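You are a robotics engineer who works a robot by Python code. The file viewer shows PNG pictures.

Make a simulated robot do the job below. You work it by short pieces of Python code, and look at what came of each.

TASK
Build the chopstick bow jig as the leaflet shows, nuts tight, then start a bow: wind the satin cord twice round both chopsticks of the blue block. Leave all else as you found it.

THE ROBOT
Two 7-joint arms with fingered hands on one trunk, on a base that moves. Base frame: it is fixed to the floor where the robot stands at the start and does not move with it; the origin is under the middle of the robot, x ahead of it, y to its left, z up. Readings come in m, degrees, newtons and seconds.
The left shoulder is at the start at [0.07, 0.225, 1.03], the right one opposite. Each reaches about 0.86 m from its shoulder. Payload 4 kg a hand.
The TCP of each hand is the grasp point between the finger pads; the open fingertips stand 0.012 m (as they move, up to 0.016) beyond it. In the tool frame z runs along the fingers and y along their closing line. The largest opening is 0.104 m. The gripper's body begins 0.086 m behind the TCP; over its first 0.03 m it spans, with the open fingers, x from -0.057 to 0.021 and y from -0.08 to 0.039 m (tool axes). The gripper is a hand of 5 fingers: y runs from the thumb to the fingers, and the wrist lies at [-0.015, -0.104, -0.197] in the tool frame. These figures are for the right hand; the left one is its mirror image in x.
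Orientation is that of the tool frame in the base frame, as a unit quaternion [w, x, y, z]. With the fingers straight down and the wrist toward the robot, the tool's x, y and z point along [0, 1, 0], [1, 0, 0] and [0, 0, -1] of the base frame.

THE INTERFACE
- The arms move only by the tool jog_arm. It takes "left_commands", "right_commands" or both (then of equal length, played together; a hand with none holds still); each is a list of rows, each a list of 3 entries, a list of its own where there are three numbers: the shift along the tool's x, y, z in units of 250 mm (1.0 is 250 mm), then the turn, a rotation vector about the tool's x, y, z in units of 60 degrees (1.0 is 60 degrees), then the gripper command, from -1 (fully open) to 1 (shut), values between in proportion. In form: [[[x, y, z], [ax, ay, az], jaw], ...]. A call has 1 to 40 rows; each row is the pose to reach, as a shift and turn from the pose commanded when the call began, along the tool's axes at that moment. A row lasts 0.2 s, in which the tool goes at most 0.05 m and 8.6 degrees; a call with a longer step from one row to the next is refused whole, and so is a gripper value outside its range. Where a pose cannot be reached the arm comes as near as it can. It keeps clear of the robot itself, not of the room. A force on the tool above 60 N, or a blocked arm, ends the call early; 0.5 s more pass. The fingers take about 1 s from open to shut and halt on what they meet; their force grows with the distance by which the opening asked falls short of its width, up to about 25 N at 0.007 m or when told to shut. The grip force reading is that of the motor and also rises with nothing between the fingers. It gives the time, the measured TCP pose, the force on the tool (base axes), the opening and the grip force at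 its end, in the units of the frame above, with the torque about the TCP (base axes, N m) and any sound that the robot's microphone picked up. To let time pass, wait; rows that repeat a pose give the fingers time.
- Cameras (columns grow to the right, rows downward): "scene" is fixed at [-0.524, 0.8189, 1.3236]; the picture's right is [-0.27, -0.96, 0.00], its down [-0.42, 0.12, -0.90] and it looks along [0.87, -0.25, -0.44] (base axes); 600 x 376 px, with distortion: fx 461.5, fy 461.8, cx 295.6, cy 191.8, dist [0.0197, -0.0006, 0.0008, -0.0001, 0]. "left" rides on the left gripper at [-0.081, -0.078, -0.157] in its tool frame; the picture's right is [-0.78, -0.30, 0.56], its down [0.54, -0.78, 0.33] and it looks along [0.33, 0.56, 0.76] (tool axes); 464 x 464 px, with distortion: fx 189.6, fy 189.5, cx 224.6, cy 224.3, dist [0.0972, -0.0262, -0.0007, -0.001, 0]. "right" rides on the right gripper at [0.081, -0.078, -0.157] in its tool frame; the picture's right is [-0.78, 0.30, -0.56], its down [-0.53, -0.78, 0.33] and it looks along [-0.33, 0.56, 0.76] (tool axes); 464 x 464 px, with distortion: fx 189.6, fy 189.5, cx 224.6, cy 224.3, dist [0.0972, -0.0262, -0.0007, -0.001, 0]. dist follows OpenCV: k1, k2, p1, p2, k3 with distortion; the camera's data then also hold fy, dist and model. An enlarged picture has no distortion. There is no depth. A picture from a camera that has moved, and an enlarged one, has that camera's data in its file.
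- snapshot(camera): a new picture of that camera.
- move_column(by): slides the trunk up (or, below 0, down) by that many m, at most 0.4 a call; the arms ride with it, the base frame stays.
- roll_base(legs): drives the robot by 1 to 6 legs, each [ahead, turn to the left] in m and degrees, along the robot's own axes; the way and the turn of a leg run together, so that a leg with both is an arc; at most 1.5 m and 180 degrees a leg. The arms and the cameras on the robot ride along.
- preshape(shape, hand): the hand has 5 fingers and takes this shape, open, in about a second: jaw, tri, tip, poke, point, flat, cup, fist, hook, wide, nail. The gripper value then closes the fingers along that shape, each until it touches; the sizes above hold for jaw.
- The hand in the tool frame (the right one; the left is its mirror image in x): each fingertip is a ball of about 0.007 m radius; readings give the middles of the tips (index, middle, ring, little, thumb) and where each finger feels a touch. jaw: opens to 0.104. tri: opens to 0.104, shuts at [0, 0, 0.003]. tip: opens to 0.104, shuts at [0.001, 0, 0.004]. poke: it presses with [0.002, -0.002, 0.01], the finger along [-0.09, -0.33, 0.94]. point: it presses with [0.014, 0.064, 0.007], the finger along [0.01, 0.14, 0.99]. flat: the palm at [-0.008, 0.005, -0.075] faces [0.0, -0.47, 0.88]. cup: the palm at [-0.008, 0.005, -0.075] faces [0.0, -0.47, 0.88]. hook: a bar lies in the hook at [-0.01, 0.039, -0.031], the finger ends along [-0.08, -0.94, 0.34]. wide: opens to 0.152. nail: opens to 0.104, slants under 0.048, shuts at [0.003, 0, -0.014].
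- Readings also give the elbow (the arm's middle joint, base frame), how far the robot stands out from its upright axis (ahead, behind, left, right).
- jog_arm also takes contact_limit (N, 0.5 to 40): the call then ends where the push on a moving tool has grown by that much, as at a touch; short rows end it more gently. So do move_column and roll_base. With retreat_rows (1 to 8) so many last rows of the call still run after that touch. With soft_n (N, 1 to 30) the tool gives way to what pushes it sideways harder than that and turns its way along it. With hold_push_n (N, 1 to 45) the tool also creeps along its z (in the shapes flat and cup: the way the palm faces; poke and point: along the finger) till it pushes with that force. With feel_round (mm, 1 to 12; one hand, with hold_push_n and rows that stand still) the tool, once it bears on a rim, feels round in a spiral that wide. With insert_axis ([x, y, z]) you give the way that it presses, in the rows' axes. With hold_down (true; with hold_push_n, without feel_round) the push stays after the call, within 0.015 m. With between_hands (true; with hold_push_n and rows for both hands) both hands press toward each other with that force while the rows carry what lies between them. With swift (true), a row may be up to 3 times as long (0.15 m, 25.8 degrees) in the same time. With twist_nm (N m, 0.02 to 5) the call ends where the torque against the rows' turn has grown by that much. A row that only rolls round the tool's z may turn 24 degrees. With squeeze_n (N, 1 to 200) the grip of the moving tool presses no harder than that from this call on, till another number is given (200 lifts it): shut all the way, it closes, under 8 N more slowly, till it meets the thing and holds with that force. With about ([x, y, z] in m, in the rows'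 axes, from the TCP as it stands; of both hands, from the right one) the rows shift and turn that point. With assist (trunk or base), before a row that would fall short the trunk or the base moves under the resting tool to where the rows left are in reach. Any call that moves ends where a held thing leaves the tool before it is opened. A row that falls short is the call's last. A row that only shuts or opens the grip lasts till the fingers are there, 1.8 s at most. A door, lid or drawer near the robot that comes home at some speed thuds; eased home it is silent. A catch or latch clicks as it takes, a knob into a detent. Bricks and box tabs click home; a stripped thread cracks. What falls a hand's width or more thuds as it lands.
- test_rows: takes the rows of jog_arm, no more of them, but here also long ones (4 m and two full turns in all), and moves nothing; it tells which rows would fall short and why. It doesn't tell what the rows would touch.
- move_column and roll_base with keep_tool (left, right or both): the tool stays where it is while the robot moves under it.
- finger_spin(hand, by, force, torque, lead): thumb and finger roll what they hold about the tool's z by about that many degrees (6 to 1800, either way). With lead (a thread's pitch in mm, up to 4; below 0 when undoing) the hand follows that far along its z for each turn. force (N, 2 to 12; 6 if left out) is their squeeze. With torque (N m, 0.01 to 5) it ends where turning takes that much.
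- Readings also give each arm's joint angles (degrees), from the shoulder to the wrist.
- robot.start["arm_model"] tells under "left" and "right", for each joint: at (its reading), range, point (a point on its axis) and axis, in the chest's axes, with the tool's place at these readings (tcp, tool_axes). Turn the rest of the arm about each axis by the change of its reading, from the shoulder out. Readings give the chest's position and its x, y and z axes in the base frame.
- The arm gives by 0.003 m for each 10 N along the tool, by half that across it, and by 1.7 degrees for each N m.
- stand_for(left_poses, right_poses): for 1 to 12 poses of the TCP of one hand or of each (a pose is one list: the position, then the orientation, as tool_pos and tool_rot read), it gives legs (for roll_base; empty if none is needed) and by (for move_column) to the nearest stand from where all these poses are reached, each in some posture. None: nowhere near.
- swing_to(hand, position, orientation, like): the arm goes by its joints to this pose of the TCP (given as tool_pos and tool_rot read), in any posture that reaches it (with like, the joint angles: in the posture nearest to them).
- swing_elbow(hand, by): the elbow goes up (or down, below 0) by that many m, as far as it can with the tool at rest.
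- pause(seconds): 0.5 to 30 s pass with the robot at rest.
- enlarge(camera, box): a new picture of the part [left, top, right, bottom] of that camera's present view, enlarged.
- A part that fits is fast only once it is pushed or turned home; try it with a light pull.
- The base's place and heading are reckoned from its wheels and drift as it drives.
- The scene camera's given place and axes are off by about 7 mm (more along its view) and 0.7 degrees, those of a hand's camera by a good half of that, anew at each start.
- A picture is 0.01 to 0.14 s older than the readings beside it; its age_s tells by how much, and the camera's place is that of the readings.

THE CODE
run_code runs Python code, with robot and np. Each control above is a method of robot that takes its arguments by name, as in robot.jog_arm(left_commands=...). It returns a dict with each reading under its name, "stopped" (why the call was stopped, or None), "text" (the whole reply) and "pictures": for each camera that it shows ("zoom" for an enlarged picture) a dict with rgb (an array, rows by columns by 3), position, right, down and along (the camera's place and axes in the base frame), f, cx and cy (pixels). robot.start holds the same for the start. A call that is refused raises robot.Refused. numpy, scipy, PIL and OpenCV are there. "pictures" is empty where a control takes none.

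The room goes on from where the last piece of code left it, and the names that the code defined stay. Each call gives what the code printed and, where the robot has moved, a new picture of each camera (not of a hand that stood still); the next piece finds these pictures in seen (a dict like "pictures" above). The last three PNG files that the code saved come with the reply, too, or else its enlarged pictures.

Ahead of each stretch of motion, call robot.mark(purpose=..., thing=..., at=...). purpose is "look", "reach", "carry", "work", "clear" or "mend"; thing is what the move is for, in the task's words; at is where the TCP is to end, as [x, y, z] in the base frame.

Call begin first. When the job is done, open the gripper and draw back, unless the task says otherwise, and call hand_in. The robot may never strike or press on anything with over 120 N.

Request:
begin()

```text
The code runs in /workdir/runs/start0.
time_s: 0.0
left_tool_pos: [0.3446, 0.5042, 0.9402]
left_tool_rot: [0.0, 0.707, 0.707, 0.0]
left_ft_force: [0.0, -0.1, -0.8]
left_wrist_torque: [-0.04, 0.01, -0.02]
left_width: 0.1034
left_grasp_force: 0.2
left_shape: jaw
left_fingertips: [[-0.0058, 0.0584, 0.0027], [0.0113, 0.0591, 0.0045], [0.0275, 0.0599, -0.0002], [0.0428, 0.0575, -0.0191], [-0.0003, -0.0599, 0.0019]]
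left_joint angles: [-37.4, 66.3, 76.6, 119.7, 85.1, -93.9, 6.6]
left_elbow: [0.0033, 0.5353, 0.9373]
right_tool_pos: [0.433, 0.0804, 0.9768]
right_tool_rot: [0.0, 0.707, 0.707, 0.0]
right_ft_force: [-0.4, 0.3, 0.4]
right_wrist_torque: [0.04, 0.0, 0.0]
right_width: 0.1036
right_grasp_force: 0.0
right_shape: jaw
right_fingertips: [[0.0069, 0.0583, 0.003], [-0.0111, 0.0588, 0.0041], [-0.0281, 0.0592, -0.0007], [-0.0441, 0.0567, -0.018], [-0.0002, -0.0593, 0.0028]]
right_joint angles: [111.6, 6.3, -83.1, 106.6, -103.3, 99.2, -81.7]
right_elbow: [0.3771, -0.2416, 1.1538]
trunk travel left (down, up): [-0.525, 0.415]
robot x, y, heading: [-0.0016, 0.0033, 0.1]
stands out: [0.51, 0.27, 0.596, 0.308]
chest position: [-0.0001, 0.0007, 1.0289]
chest axes: [[1.0, 0.0, -0.0001], [0.0, 1.0, -0.0002], [0.0001, 0.0002, 1.0]]
at 0 s; pictures: scene, right, left
```

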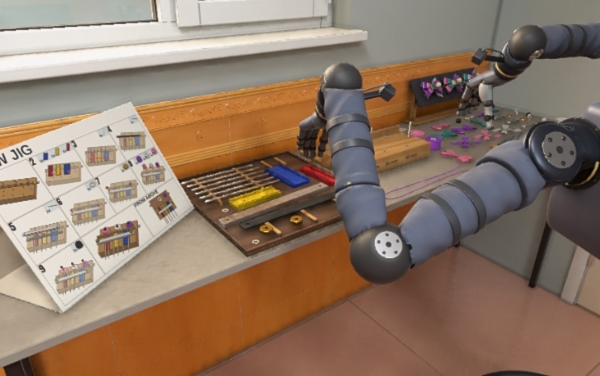

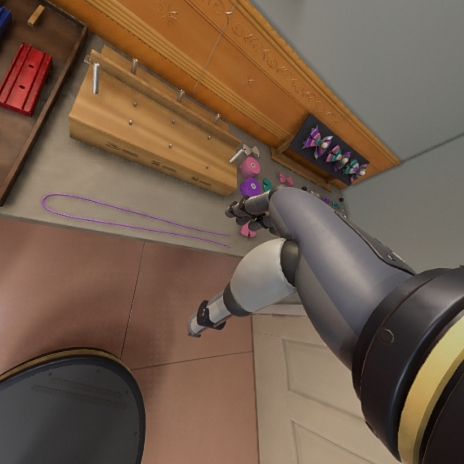

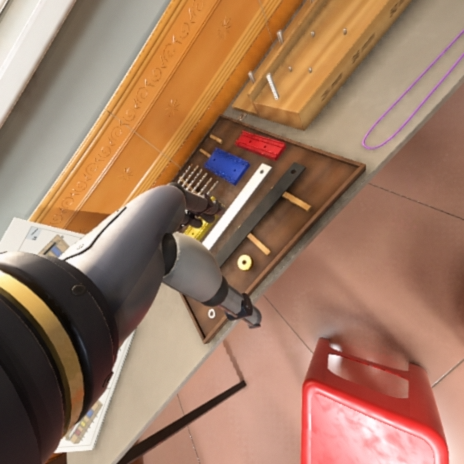

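```python
from PIL import Image
import cv2, json
def show(rgb,name,scale=1):
    im=Image.fromarray(np.asarray(rgb).astype(np.uint8))
    if scale!=1: im=im.resize((int(im.width*scale),int(im.height*scale)),Image.LANCZOS)
    im.save(name)
r=robot.enlarge(camera='scene',box=[0,95,200,320])
print(r['text']); z=r['pictures']['zoom']; print({k:(v if k!='rgb' else v.shape) for k,v in z.items()})
r=robot.enlarge(camera='scene',box=[170,140,350,260])
r=robot.enlarge(camera='scene',box=[330,60,560,220])
print(robot.start.keys())
```

```text
1.68 times; it has an f, cx and cy of its own
{'position': array([-0.524 ,  0.8189,  1.3236]), 'right': array([-0.2739, -0.9618,  0.    ]), 'down': array([-0.4185,  0.1192, -0.9004]), 'along': array([ 0.8659, -0.2466, -0.4352]), 'f': 774.6, 'cx': 514.2, 'cy': 162.1, 'age_s': 0.097, 'rgb': (377, 600, 3)}
dict_keys(['stopped', 'text', 'time_s', 'left_tool_pos', 'left_tool_rot', 'left_ft_force', 'left_wrist_torque', 'left_width', 'left_grasp_force', 'left_shape', 'left_fingertips', 'left_joint angles', 'left_elbow', 'right_tool_pos', 'right_tool_rot', 'right_ft_force', 'right_wrist_torque', 'right_width', 'right_grasp_force', 'right_shape', 'right_fingertips', 'right_joint angles', 'right_elbow', 'trunk travel left (down, up)', 'robot x, y, heading', 'stands out', 'chest position', 'chest axes', 'pictures', 'arm_model'])
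at 0 s; pictures: 002_zoom.png, 003_zoom.png, 004_zoom.png
```

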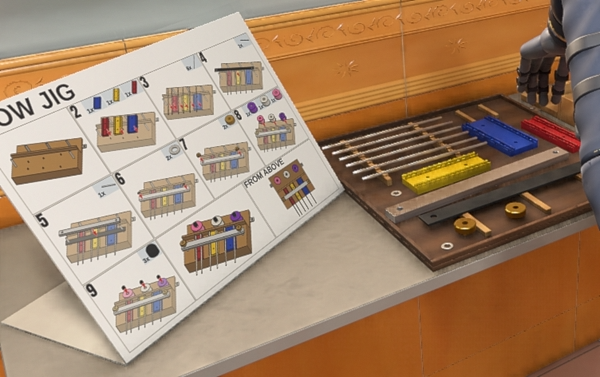

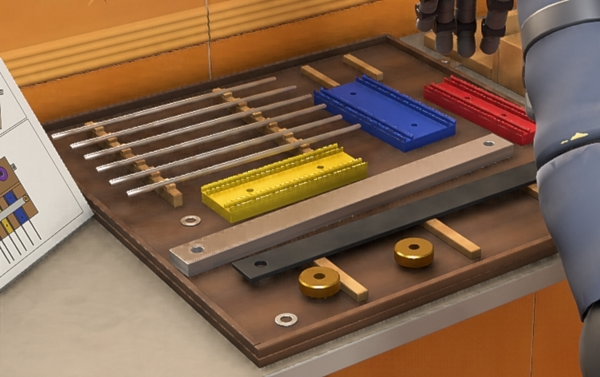

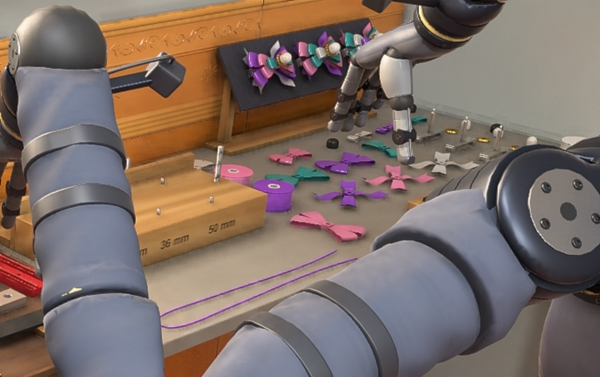

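```python
def zoom(cam,box,name=None,scale=1):
    r=robot.enlarge(camera=cam,box=[int(b) for b in box]); z=r['pictures']['zoom']
    if name: show(z['rgb'],name,scale)
    return z
z=zoom('scene',[0,125,100,200],'a.png',2)
z=zoom('scene',[70,100,170,180],'b.png',2)
z=zoom('scene',[0,175,115,260],'c.png',2)
```

```text
at 0 s; pictures: a.png, b.png, c.png
```

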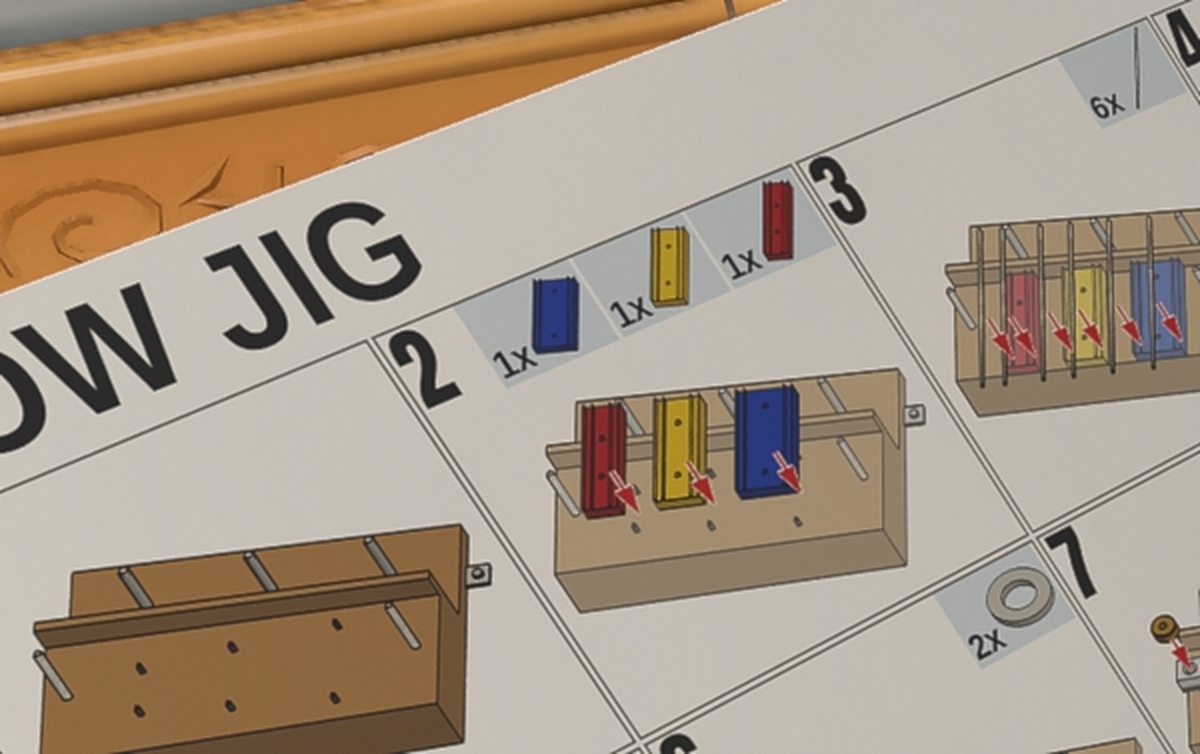

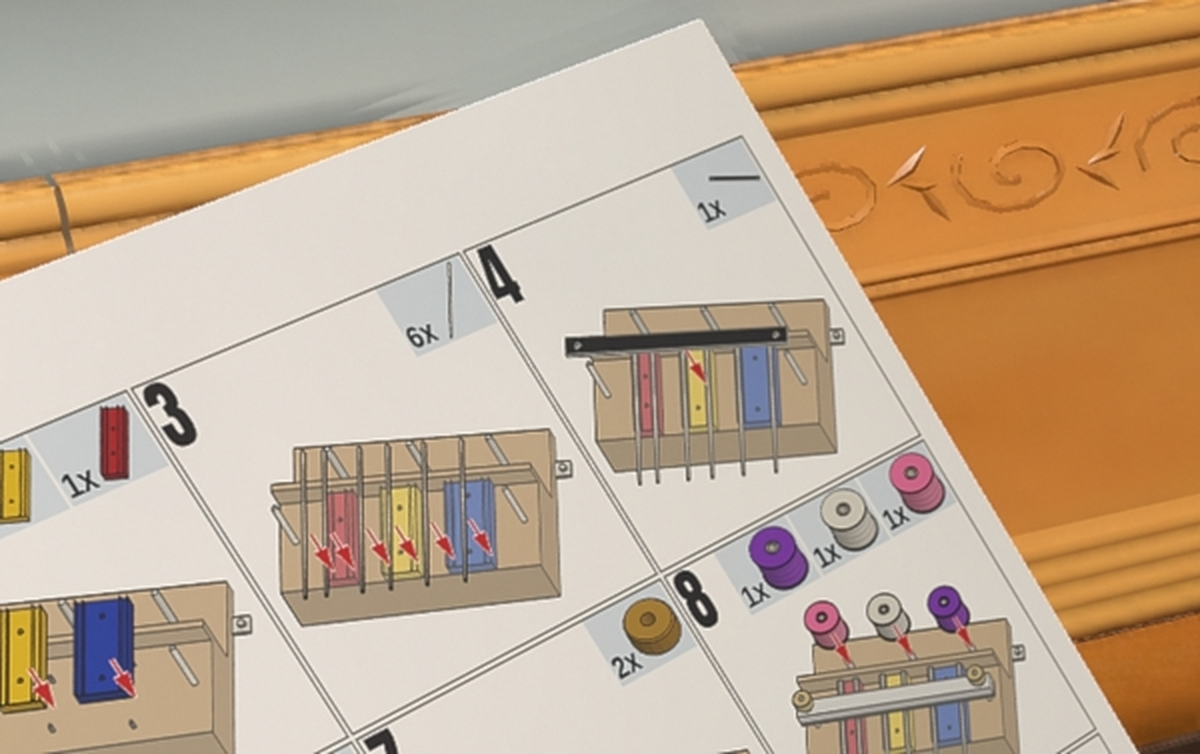

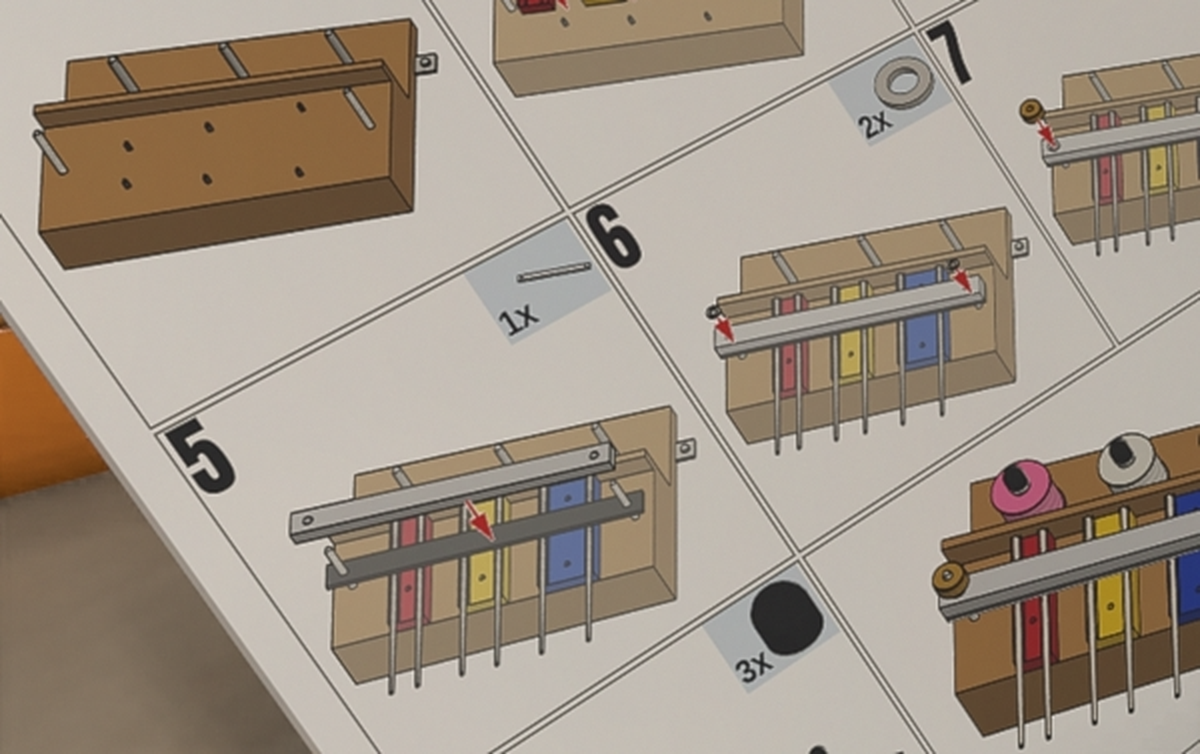

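```python
z=zoom('scene',[100,145,200,235],'a.png',2)
z=zoom('scene',[75,205,165,270],'b.png',2)
z=zoom('scene',[25,235,115,315],'c.png',2)
```

```text
at 0 s; pictures: a.png, b.png, c.png
```

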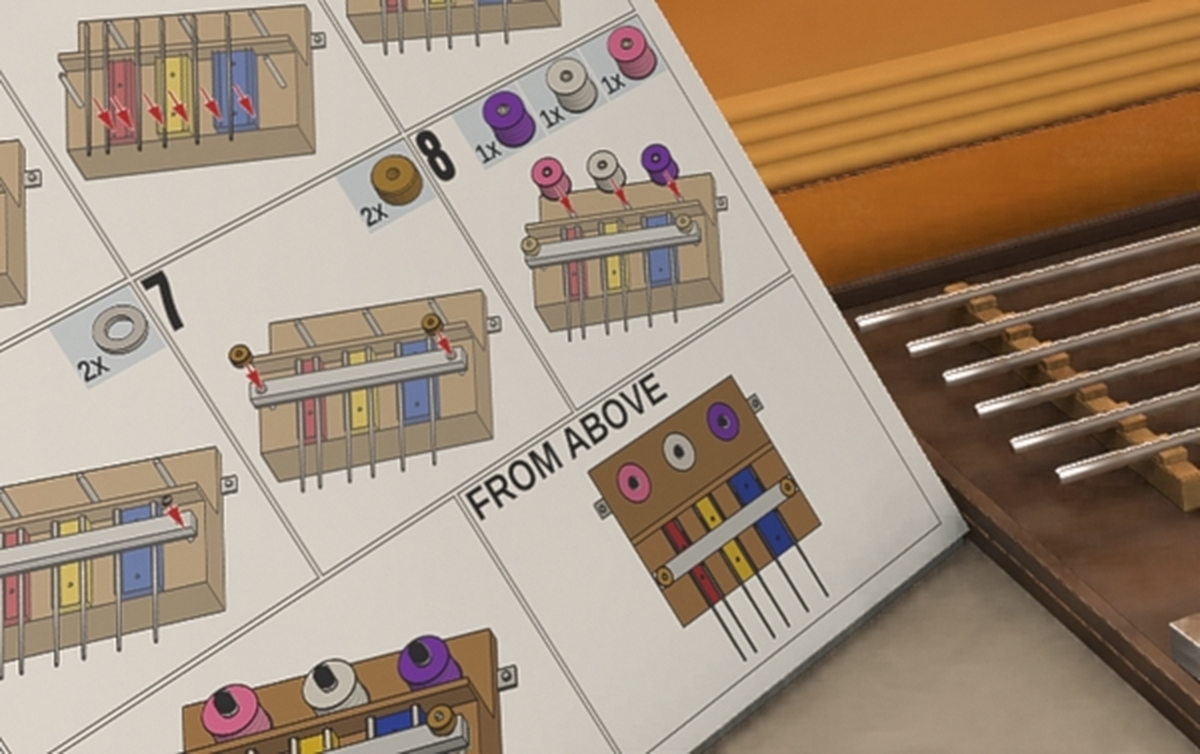

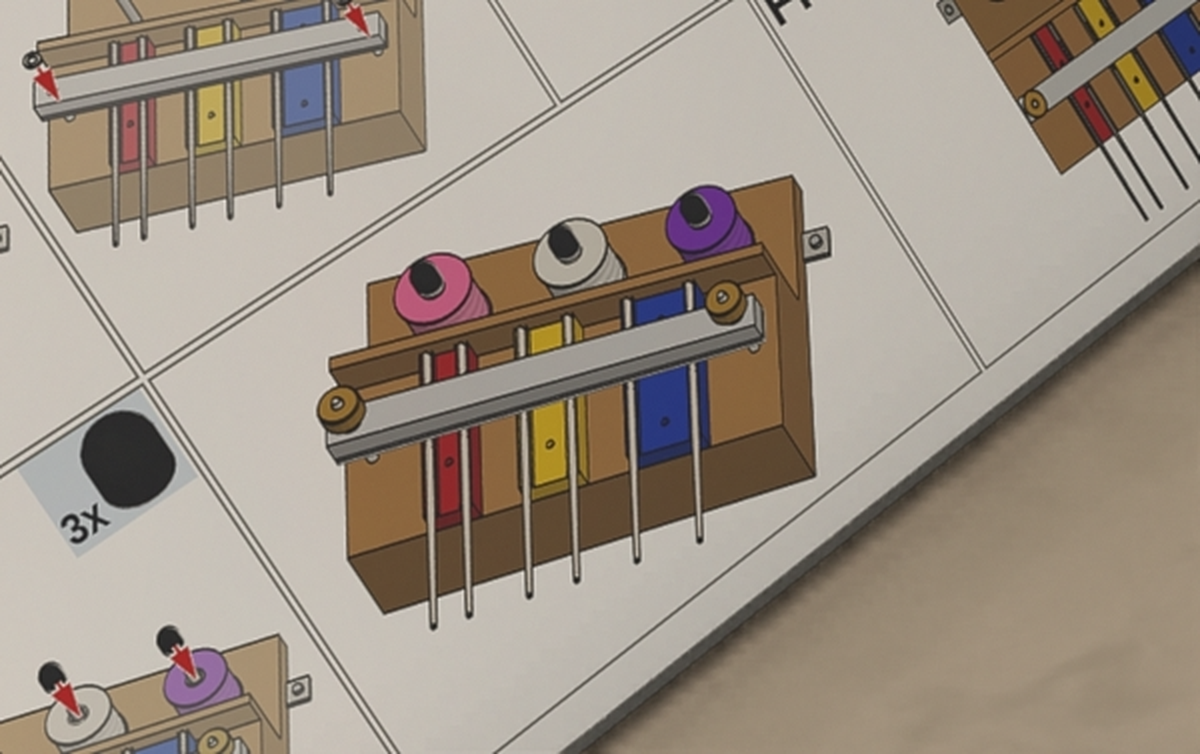

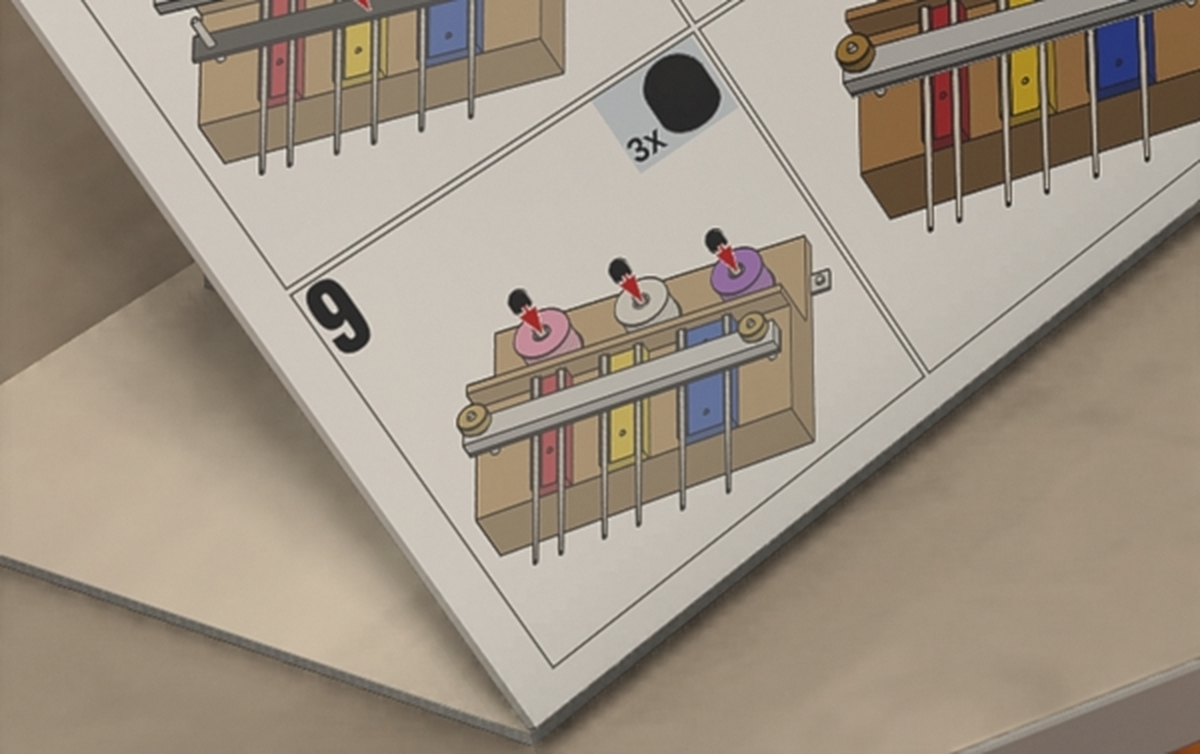

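```python
z=zoom('right',[60,30,260,230],'a.png',2)
z=zoom('right',[200,100,380,280],'b.png',2)
z=zoom('left',[160,100,380,350],'c.png',2)
for c in ['left','right','scene']:
    print(c,{k:v for k,v in robot.start['pictures'][c].items() if k!='rgb'})
print(robot.start['arm_model'])
```

```text
left {'position': array([0.2663, 0.4252, 1.099 ]), 'right': array([-0.297 , -0.7761, -0.5563]), 'down': array([-0.7767,  0.5352, -0.332 ]), 'along': array([ 0.5555,  0.3334, -0.7618]), 'f': 189.6, 'cx': 224.6, 'cy': 224.3, 'fy': 189.5, 'dist': array([ 0.0972, -0.0262, -0.0007, -0.001 ,  0.    ]), 'model': 'radial', 'age_s': 0.04}
right {'position': array([0.3564, 0.1604, 1.134 ]), 'right': array([ 0.2961, -0.776 ,  0.5569]), 'down': array([-0.7774, -0.5345, -0.3316]), 'along': array([ 0.555 , -0.3349, -0.7615]), 'f': 189.6, 'cx': 224.6, 'cy': 224.3, 'fy': 189.5, 'dist': array([ 0.0972, -0.0262, -0.0007, -0.001 ,  0.    ]), 'model': 'radial', 'age_s': 0.046}
scene {'position': array([-0.524 ,  0.8189,  1.3236]), 'right': array([-0.2739, -0.9618,  0.    ]), 'down': array([-0.4185,  0.1192, -0.9004]), 'along': array([ 0.8659, -0.2466, -0.4352]), 'f': 461.5, 'cx': 295.6, 'cy': 191.8, 'fy': 461.8, 'dist': array([ 0.0197, -0.0006,  0.0008, -0.0001,  0.    ]), 'model': 'radial', 'age_s': 0.097}
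{'left': {'at': [-37.36, 66.33, 76.59, 119.71, 85.08, -93.91, 6.55], 'range': [[-66.0, 170.0], [-23.0, 147.0], [-147.0, 147.0], [2.0, 144.0], [-164.0, 164.0], [-115.0, 115.0], [-172.0, 172.0]], 'point': [[0.0699, 0.1548, 0.0001], [0.0699, 0.2248, 0.0001], [0.0458, 0.3154, -0.0314], [0.004, 0.5348, -0.0938], [0.0814, 0.5432, -0.0291], [0.2395, 0.519, 0.1081], [0.2726, 0.519, 0.0642]], 'axis': [[0.0, -1.0, -0.0002], [0.7949, 0.0001, -0.6068], [0.2436, -0.9159, 0.319], [0.6443, -0.0929, -0.7591], [-0.7504, 0.1148, -0.651], [-0.0918, -0.9934, -0.0693], [-0.6019, -0.0001, 0.7986]], 'slides': [False, False, False, False, False, False, False], 'tcp': [0.344, 0.5041, -0.0891], 'tool_axes': [[0.0007, 1.0, 0.0006], [1.0, -0.0007, 0.0001], [0.0001, 0.0006, -1.0]]}, 'right': {'at': [111.63, 6.31, -83.06, 106.61, -103.3, 99.16, -81.68], 'range': [[-66.0, 170.0], [-23.0, 147.0], [-147.0, 147.0], [2.0, 144.0], [-164.0, 164.0], [-115.0, 115.0], [-172.0, 172.0]], 'point': [[0.0699, -0.1552, 0.0], [0.0699, -0.2252, 0.0], [0.1613, -0.2361, 0.0363], [0.3759, -0.2418, 0.124], [0.3732, -0.1414, 0.136], [0.329, 0.0646, 0.1448], [0.3621, 0.0646, 0.1009]], 'axis': [[0.0, -1.0, -0.0002], [0.3687, 0.0002, -0.9295], [0.9239, -0.11, 0.3665], [-0.3784, -0.1202, 0.9178], [-0.2095, 0.9769, 0.0416], [-0.7904, -0.1441, -0.5953], [0.6016, 0.0, -0.7988]], 'slides': [False, False, False, False, False, False, False], 'tcp': [0.4334, 0.0796, -0.0525], 'tool_axes': [[0.0005, 1.0, 0.0003], [1.0, -0.0005, -0.0002], [-0.0002, 0.0003, -1.0]]}}
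at 0 s; pictures: a.png, b.png, c.png
```

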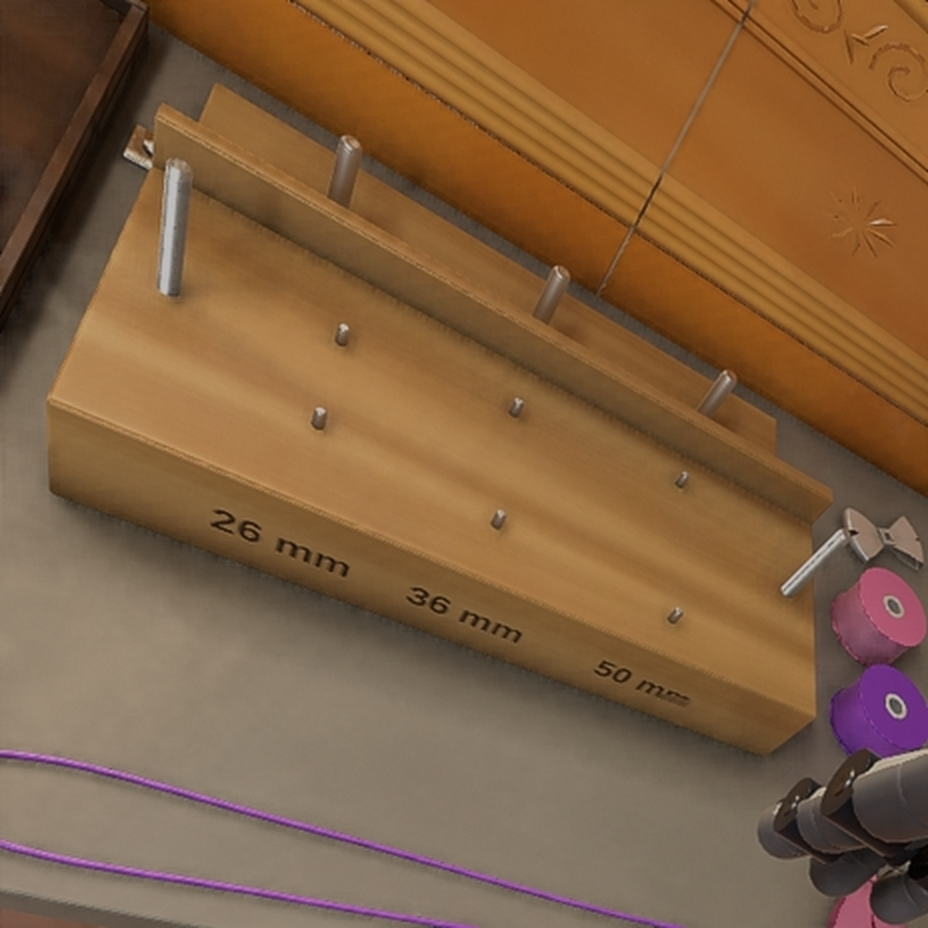

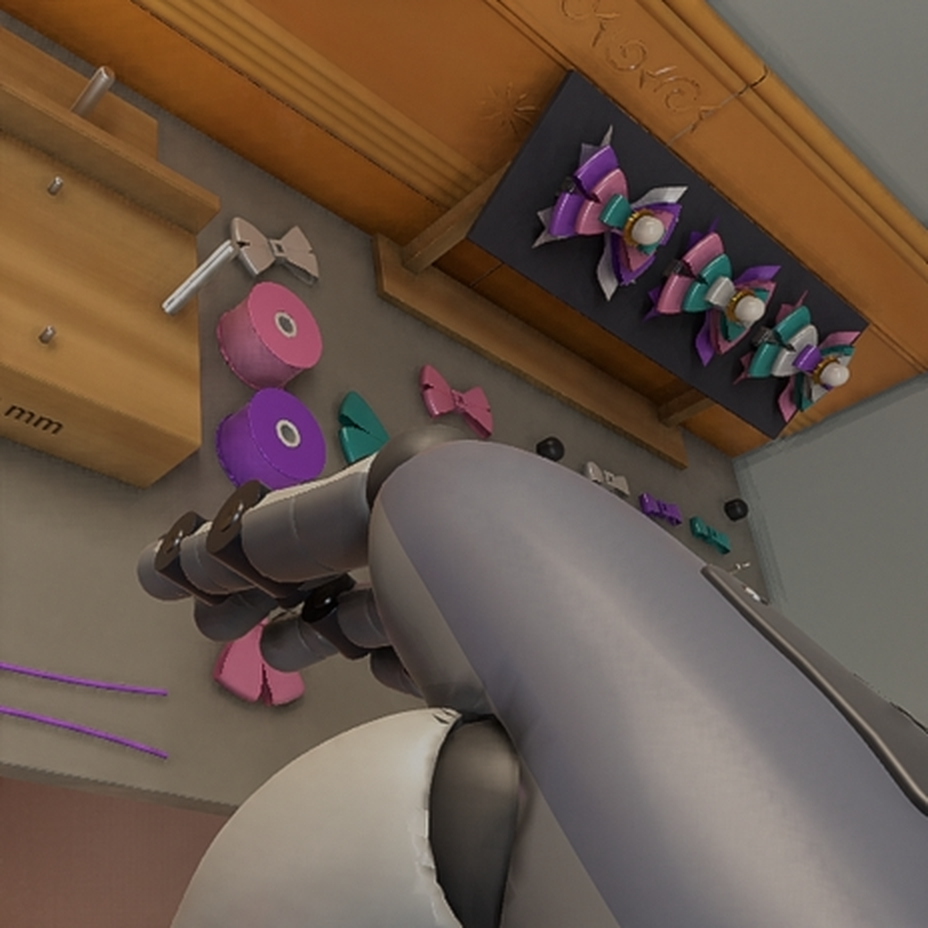

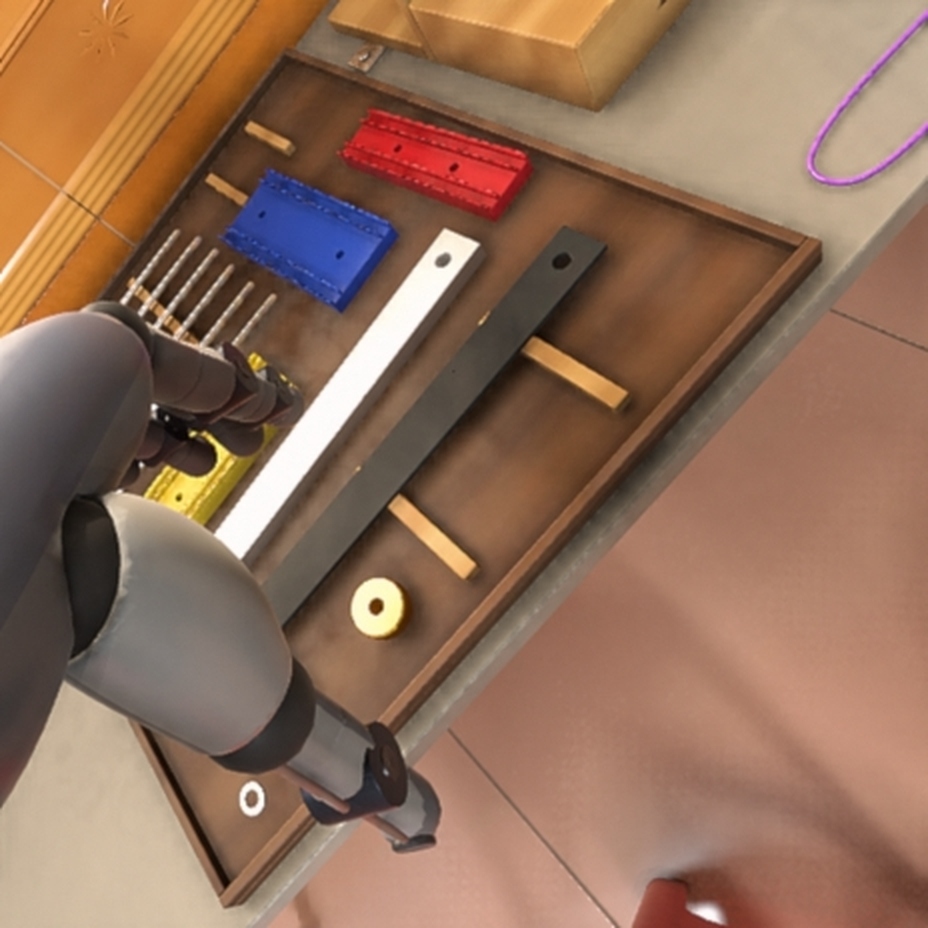

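```python
from scipy.spatial.transform import Rotation as Rot
from scipy.optimize import least_squares
def Rcam(p): return np.array([p['right'],p['down'],p['along']]).T
def orth(R):
    u,s,vt=np.linalg.svd(R); return u@vt
def ray(p,uv):
    uv=np.array(uv,float)
    if p.get('dist') is not None:
        K=np.array([[p['f'],0,p['cx']],[0,p.get('fy',p['f']),p['cy']],[0,0,1]])
        n=cv2.undistortPointsIter(uv.reshape(1,1,2),K,np.array(p['dist']),None,None,(3,100,1e-9)).ravel()
    else: n=np.array([(uv[0]-p['cx'])/p['f'],(uv[1]-p['cy'])/p['f']])
    d=Rcam(p)@np.array([n[0],n[1],1.]); return np.array(p['position']),d/np.linalg.norm(d)
def proj(p,X):
    X=np.atleast_2d(np.array(X,float)); c=(X-p['position'])@Rcam(p)
    x=c[:,0]/c[:,2]; y=c[:,1]/c[:,2]
    if p.get('dist') is not None:
        k1,k2,p1,p2,k3=p['dist']; r2=x*x+y*y; g=1+k1*r2+k2*r2*r2+k3*r2**3
        x,y=x*g+2*p1*x*y+p2*(r2+2*x*x), y*g+p1*(r2+2*y*y)+2*p2*x*y
    return np.stack([p['f']*x+p['cx'],p.get('fy',p['f'])*y+p['cy']],1)
def onz(p,uv,z):
    o,d=ray(p,uv); return o+d*(z-o[2])/d[2]
def tri(obs):
    A=np.zeros((3,3));b=np.zeros(3);rs=[ray(p,uv) for p,uv in obs]
    for o,d in rs:
        M=np.eye(3)-np.outer(d,d);A+=M;b+=M@o
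    X=np.linalg.solve(A,b)
    return X,[np.linalg.norm(np.cross(X-o,d)) for o,d in rs]
np.set_printoptions(precision=4,suppress=True,linewidth=160)
zr=zoom('right',[60,30,260,230]); 
zl=zoom('left',[215,10,365,160],'a.png',2)
zs=zoom('scene',[370,115,450,180],'b.png',2)
zs2=zoom('scene',[440,90,560,170],'c.png',2)
```

```text
at 0 s; pictures: a.png, b.png, c.png
```

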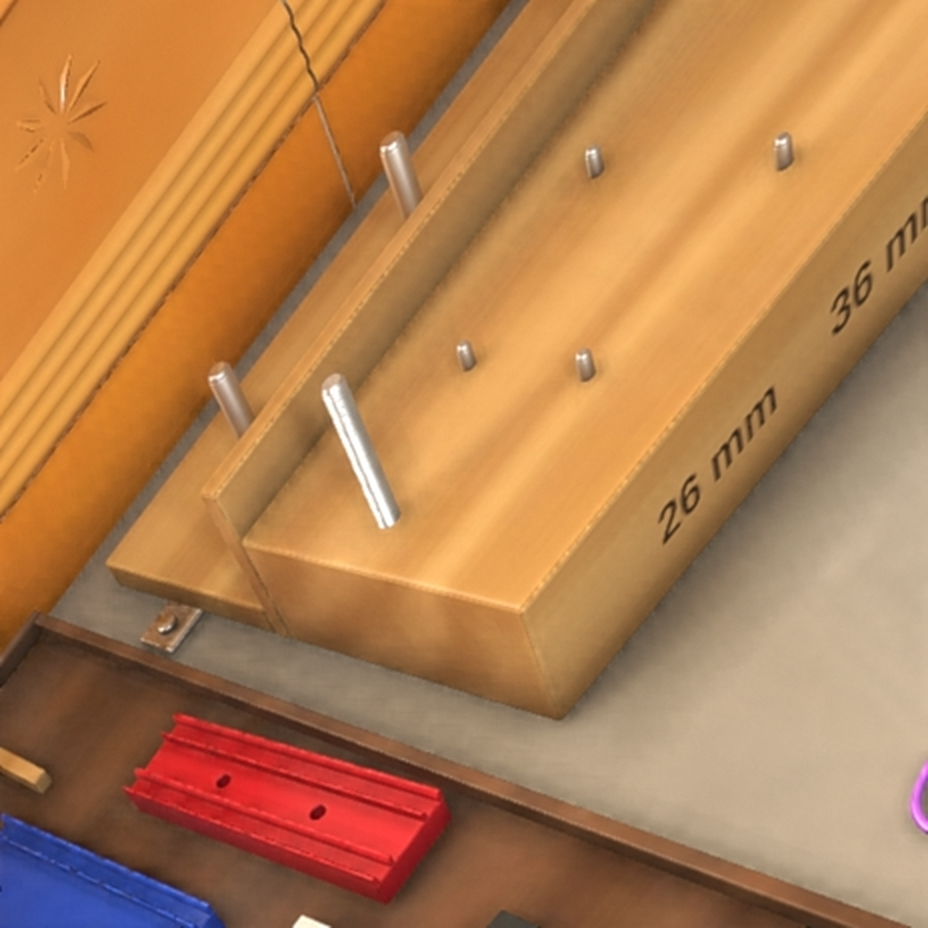

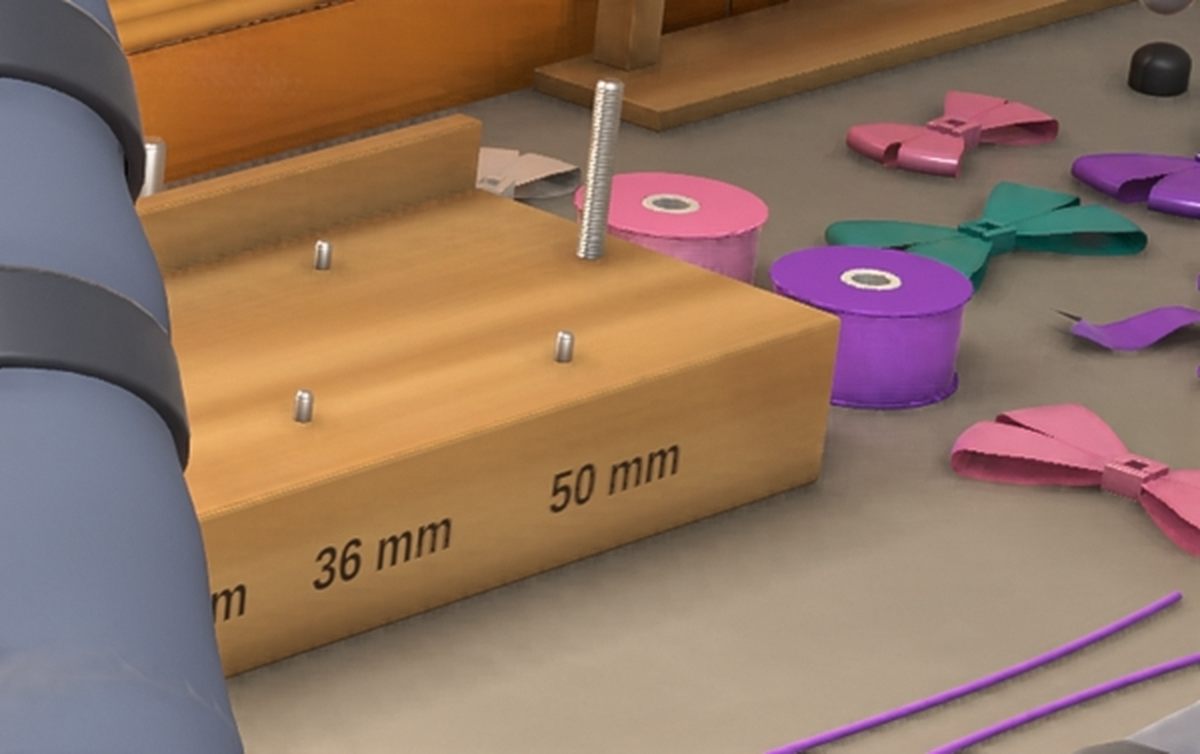

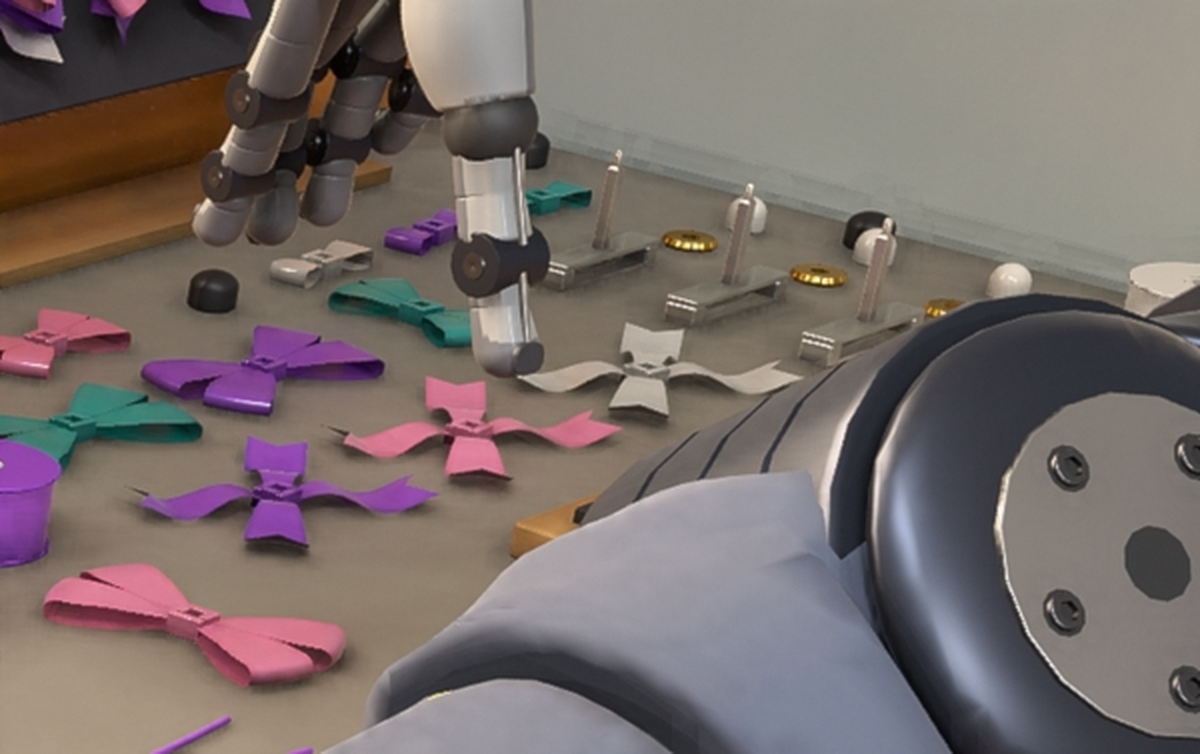

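```python
def S(u,v,s=2): return ((u+.5)/s-.5,(v+.5)/s-.5)
pts={
'studL_top':[(zr,S(177,166)),(zl,S(332,381))],
'studL_bot':[(zr,S(169,291)),(zl,S(389,522))],
'redpinB':[(zr,S(342,327)),(zl,S(464,345))],
'redpinF':[(zr,S(320,411)),(zl,S(584,353))],
'yelpinB':[(zr,S(517,401)),(zl,S(593,150))],
'yelpinF':[(zr,S(501,513)),(zl,S(784,137)),(zs,S(303,392))],
'cornerFL_top':[(zr,S(50,400)),(zl,S(523,611))],
'cornerFL_bot':[(zr,S(50,491)),(zl,S(561,716))],
'spin1':[(zr,S(350,142)),(zl,S(220,369))],
'spin2':[(zr,S(561,271)),(zl,S(392,139))],
'fenceL':[(zr,S(162,104)),(zl,S(203,491))],
'studR_bot':[(zr,S(787,592)),(zs,S(590,256))],
'bluepinF':[(zr,S(678,610)),(zs,S(564,333))],
'bluepinB':[(zr,S(684,474)),(zs,S(322,243))],
'purple':[(zr,S(896,706)),(zs,S(870,279))],
'pink':[(zr,S(893,606)),(zs,S(670,204))],
}
for k,o in pts.items():
    X,e=tri(o); print(k,X,np.round(e,4))
```

```text
studL_top [0.6589 0.3378 0.8695] [0.0017 0.0017]
studL_bot [0.661  0.3383 0.8174] [0.0016 0.0016]
redpinB [0.6948 0.2893 0.8265] [0.0021 0.0021]
redpinF [0.6508 0.2724 0.8253] [0.0019 0.0019]
yelpinB [0.7295 0.2236 0.8257] [0.0023 0.0023]
yelpinF [0.6644 0.2007 0.8297] [0.0014 0.0044 0.0037]
cornerFL_top [0.5876 0.3308 0.8163] [0.0016 0.0016]
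cornerFL_bot [0.5859 0.3307 0.7723] [0.0008 0.0008]
spin1 [0.7919 0.3429 0.8272] [0.0025 0.0025]
spin2 [0.8277 0.2483 0.8264] [0.0026 0.0026]
fenceL [0.7144 0.3777 0.8398] [0.0021 0.0021]
studR_bot [0.7501 0.0715 0.8292] [0.0012 0.0012]
bluepinF [0.6823 0.1165 0.8345] [0.0011 0.0011]
bluepinB [0.7634 0.1473 0.8347] [0.0023 0.0023]
purple [ 0.7541 -0.0207  0.813 ] [0.0001 0.0001]
pink [0.8239 0.0034 0.8144] [0.0014 0.0014]
at 0 s; pictures: none, as the robot has not moved
```

```python
from PIL import ImageDraw
def ortho(p,z,x0,x1,y0,y1,res=0.001,grid=0.05,name=None):
    # image: up = +x, left = +y
    xs=np.arange(x1,x0,-res); ys=np.arange(y1,y0,-res)
    Y,X=np.meshgrid(ys,xs); P=np.stack([X.ravel(),Y.ravel(),np.full(X.size,z)],1)
    c=(P-p['position'])@Rcam(p)
    uv=proj(p,P); bad=(c[:,2]<0.02)|(np.hypot(c[:,0],c[:,1])/np.maximum(c[:,2],1e-6)>1.7); uv[bad]=-99
    im=cv2.remap(np.asarray(p['rgb']).astype(np.uint8),uv[:,0].reshape(X.shape).astype(np.float32),uv[:,1].reshape(X.shape).astype(np.float32),cv2.INTER_CUBIC)
    im=Image.fromarray(im); d=ImageDraw.Draw(im)
    if grid:
        for x in np.arange(np.ceil(x0/grid)*grid,x1,grid):
            v=(x1-x)/res; d.line([(0,v),(10,v)],fill=(255,255,0)); d.text((12,v-5),'%.3f'%x,fill=(255,255,0))
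            for y in np.arange(np.ceil(y0/grid)*grid,y1,grid):
                u=(y1-y)/res; d.line([(u-2,v),(u+2,v)],fill=(0,255,255)); d.line([(u,v-2),(u,v+2)],fill=(0,255,255))
        for y in np.arange(np.ceil(y0/grid)*grid,y1,grid):
            u=(y1-y)/res; d.text((u-12,2),'%.3f'%y,fill=(255,255,0))
    if name: im.save(name)
    return im
P0=robot.start['pictures']
ortho(P0['scene'],0.772,0.1,1.35,-0.75,1.25,0.0015,0.1,'a.png')
ortho(P0['left'],0.775,0.2,1.0,0.0,1.1,0.001,0.1,'b.png')
ortho(P0['right'],0.772,0.3,1.2,-0.6,0.6,0.001,0.1,'c.png')
```

```text
at 0 s; pictures: a.png, b.png, c.png
```

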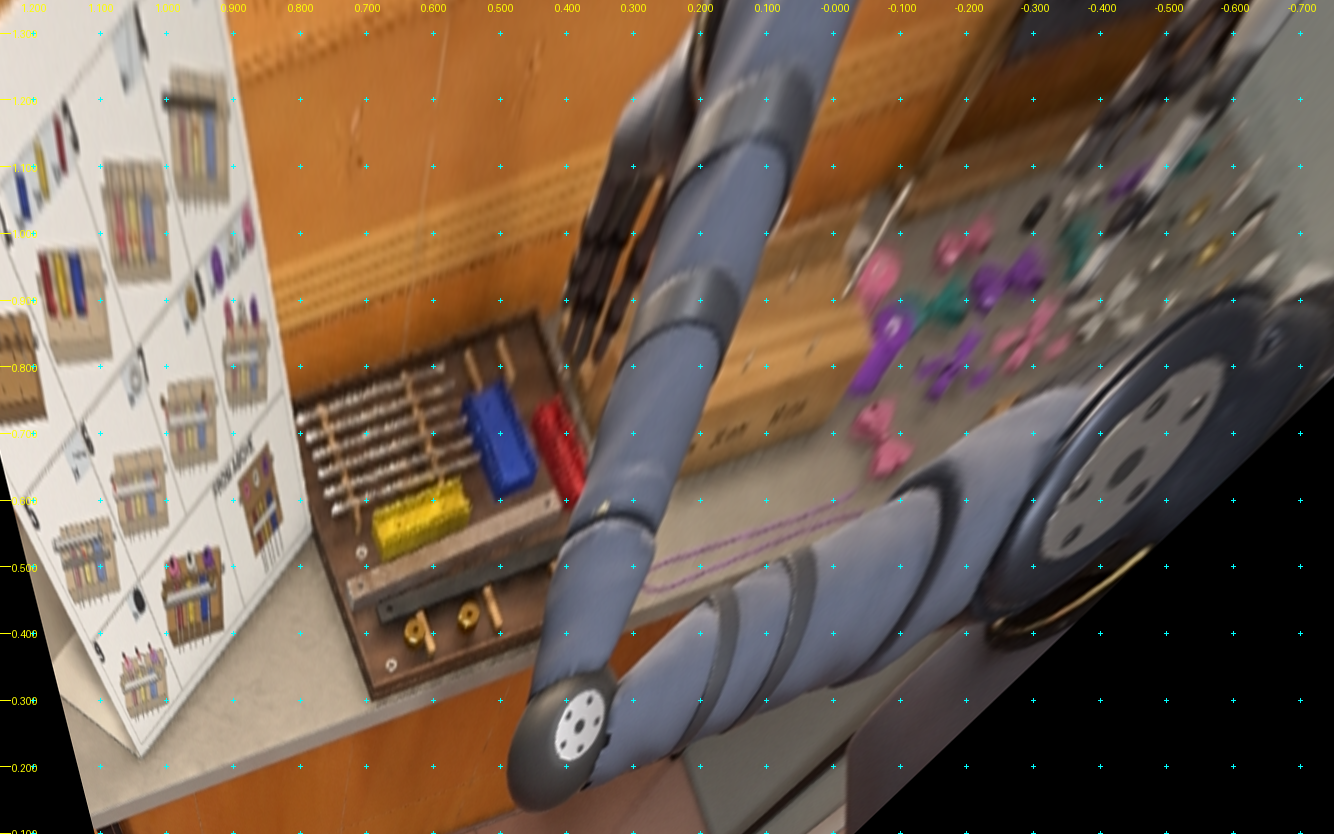

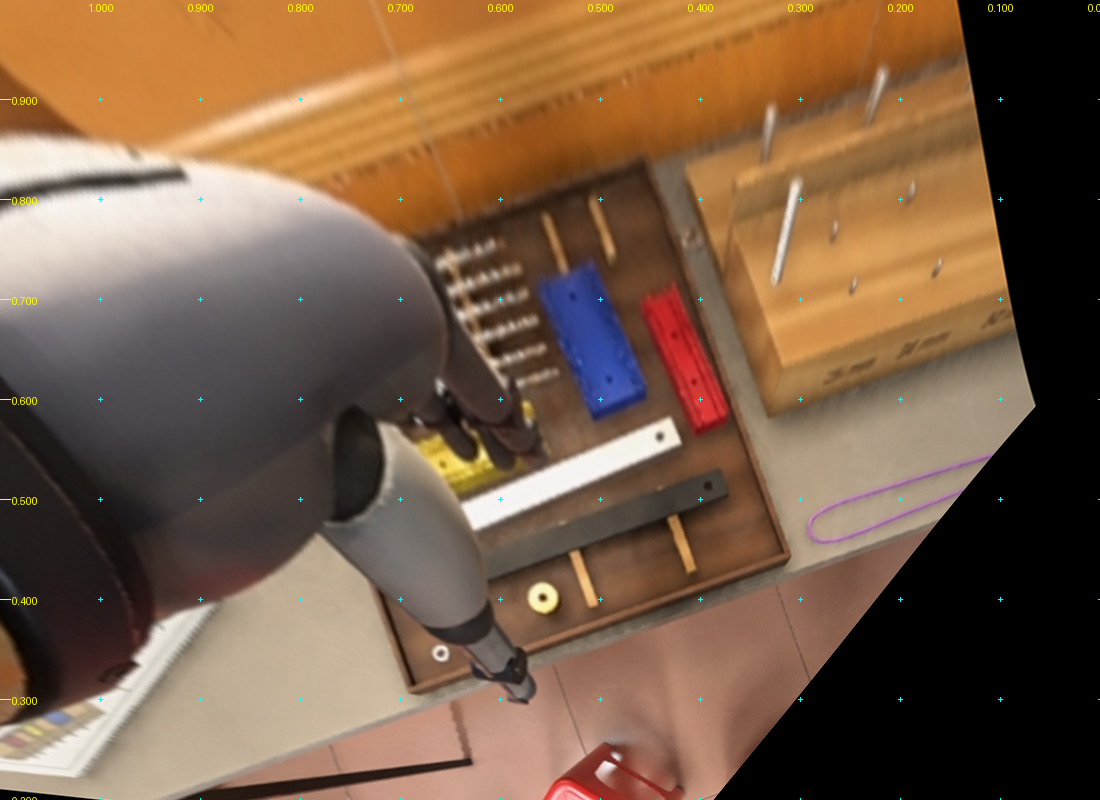

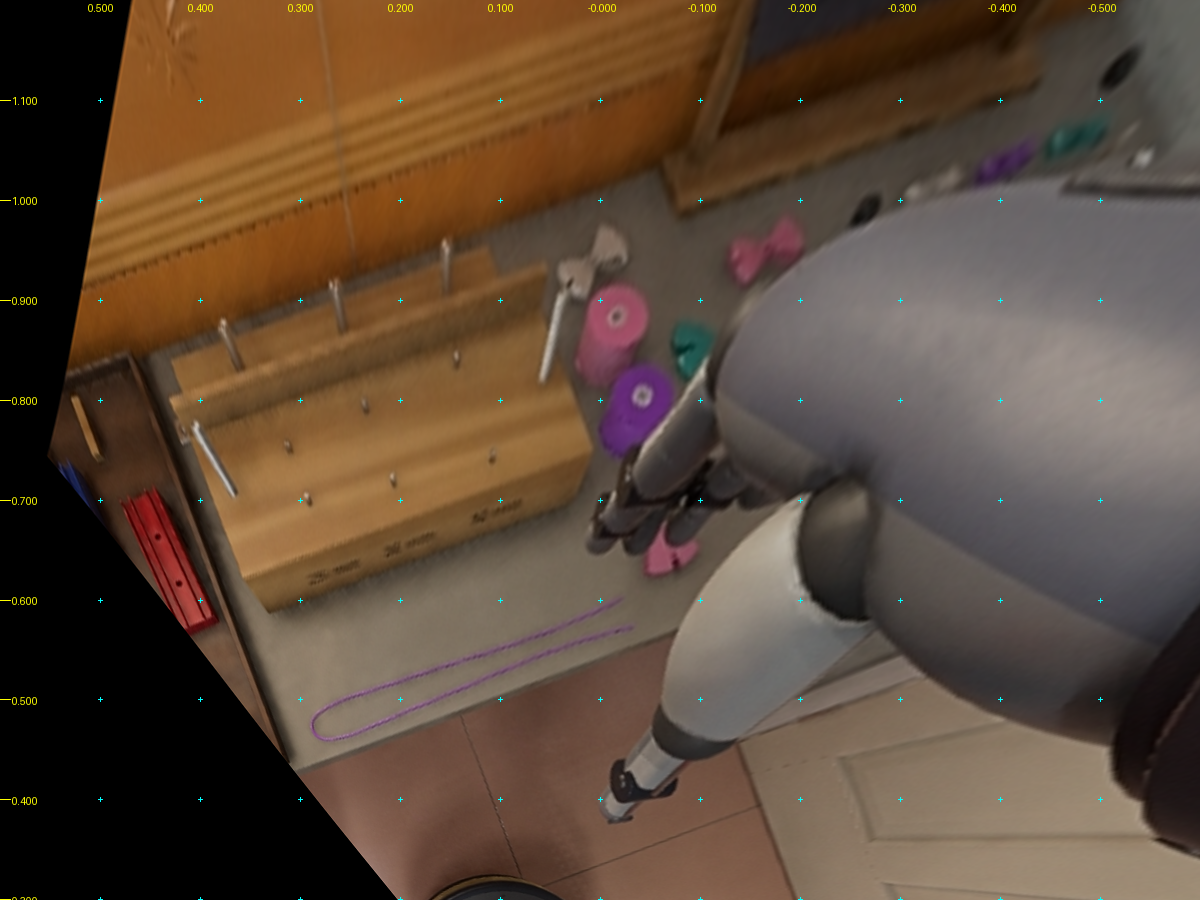

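```python
z1=zoom('scene',[180,158,285,205],'a.png',2)
z2=zoom('scene',[135,185,185,230],'b.png',2)
z3=zoom('scene',[75,128,125,170],'c.png',2)
# stool
for uv in [(322,340),(420,367)]: print(onz(P0['left'],uv,0))
for h in [0.25,0.3,0.35,0.45]: print(h,[onz(P0['left'],uv,h) for uv in [(304,385),(440,428)]])
for uv in [(0,372),(70,348),(125,365),(145,410),(140,460)]: print([onz(P0['right'],uv,h) for h in (0.2,0.3)])
```

```text
[0.2268 0.6616 0.    ]
[0.0721 0.4007 0.    ]
0.25 [array([0.1408, 0.7345, 0.25  ]), array([-0.0005,  0.4507,  0.25  ])]
0.3 [array([0.1482, 0.7163, 0.3   ]), array([0.0152, 0.4492, 0.3   ])]
0.35 [array([0.1556, 0.6981, 0.35  ]), array([0.0309, 0.4477, 0.35  ])]
0.45 [array([0.1704, 0.6616, 0.45  ]), array([0.0623, 0.4447, 0.45  ])]
[array([0.1684, 0.2328, 0.2   ]), array([0.1886, 0.225 , 0.3   ])]
[array([0.2585, 0.1129, 0.2   ]), array([0.269, 0.118, 0.3  ])]
[array([ 0.2549, -0.0789,  0.2   ]), array([ 0.2658, -0.0532,  0.3   ])]
[array([ 0.1575, -0.2188,  0.2   ]), array([ 0.1788, -0.1782,  0.3   ])]
[array([ 0.0444, -0.2691,  0.2   ]), array([ 0.0778, -0.2231,  0.3   ])]
at 0 s; pictures: a.png, b.png, c.png
```

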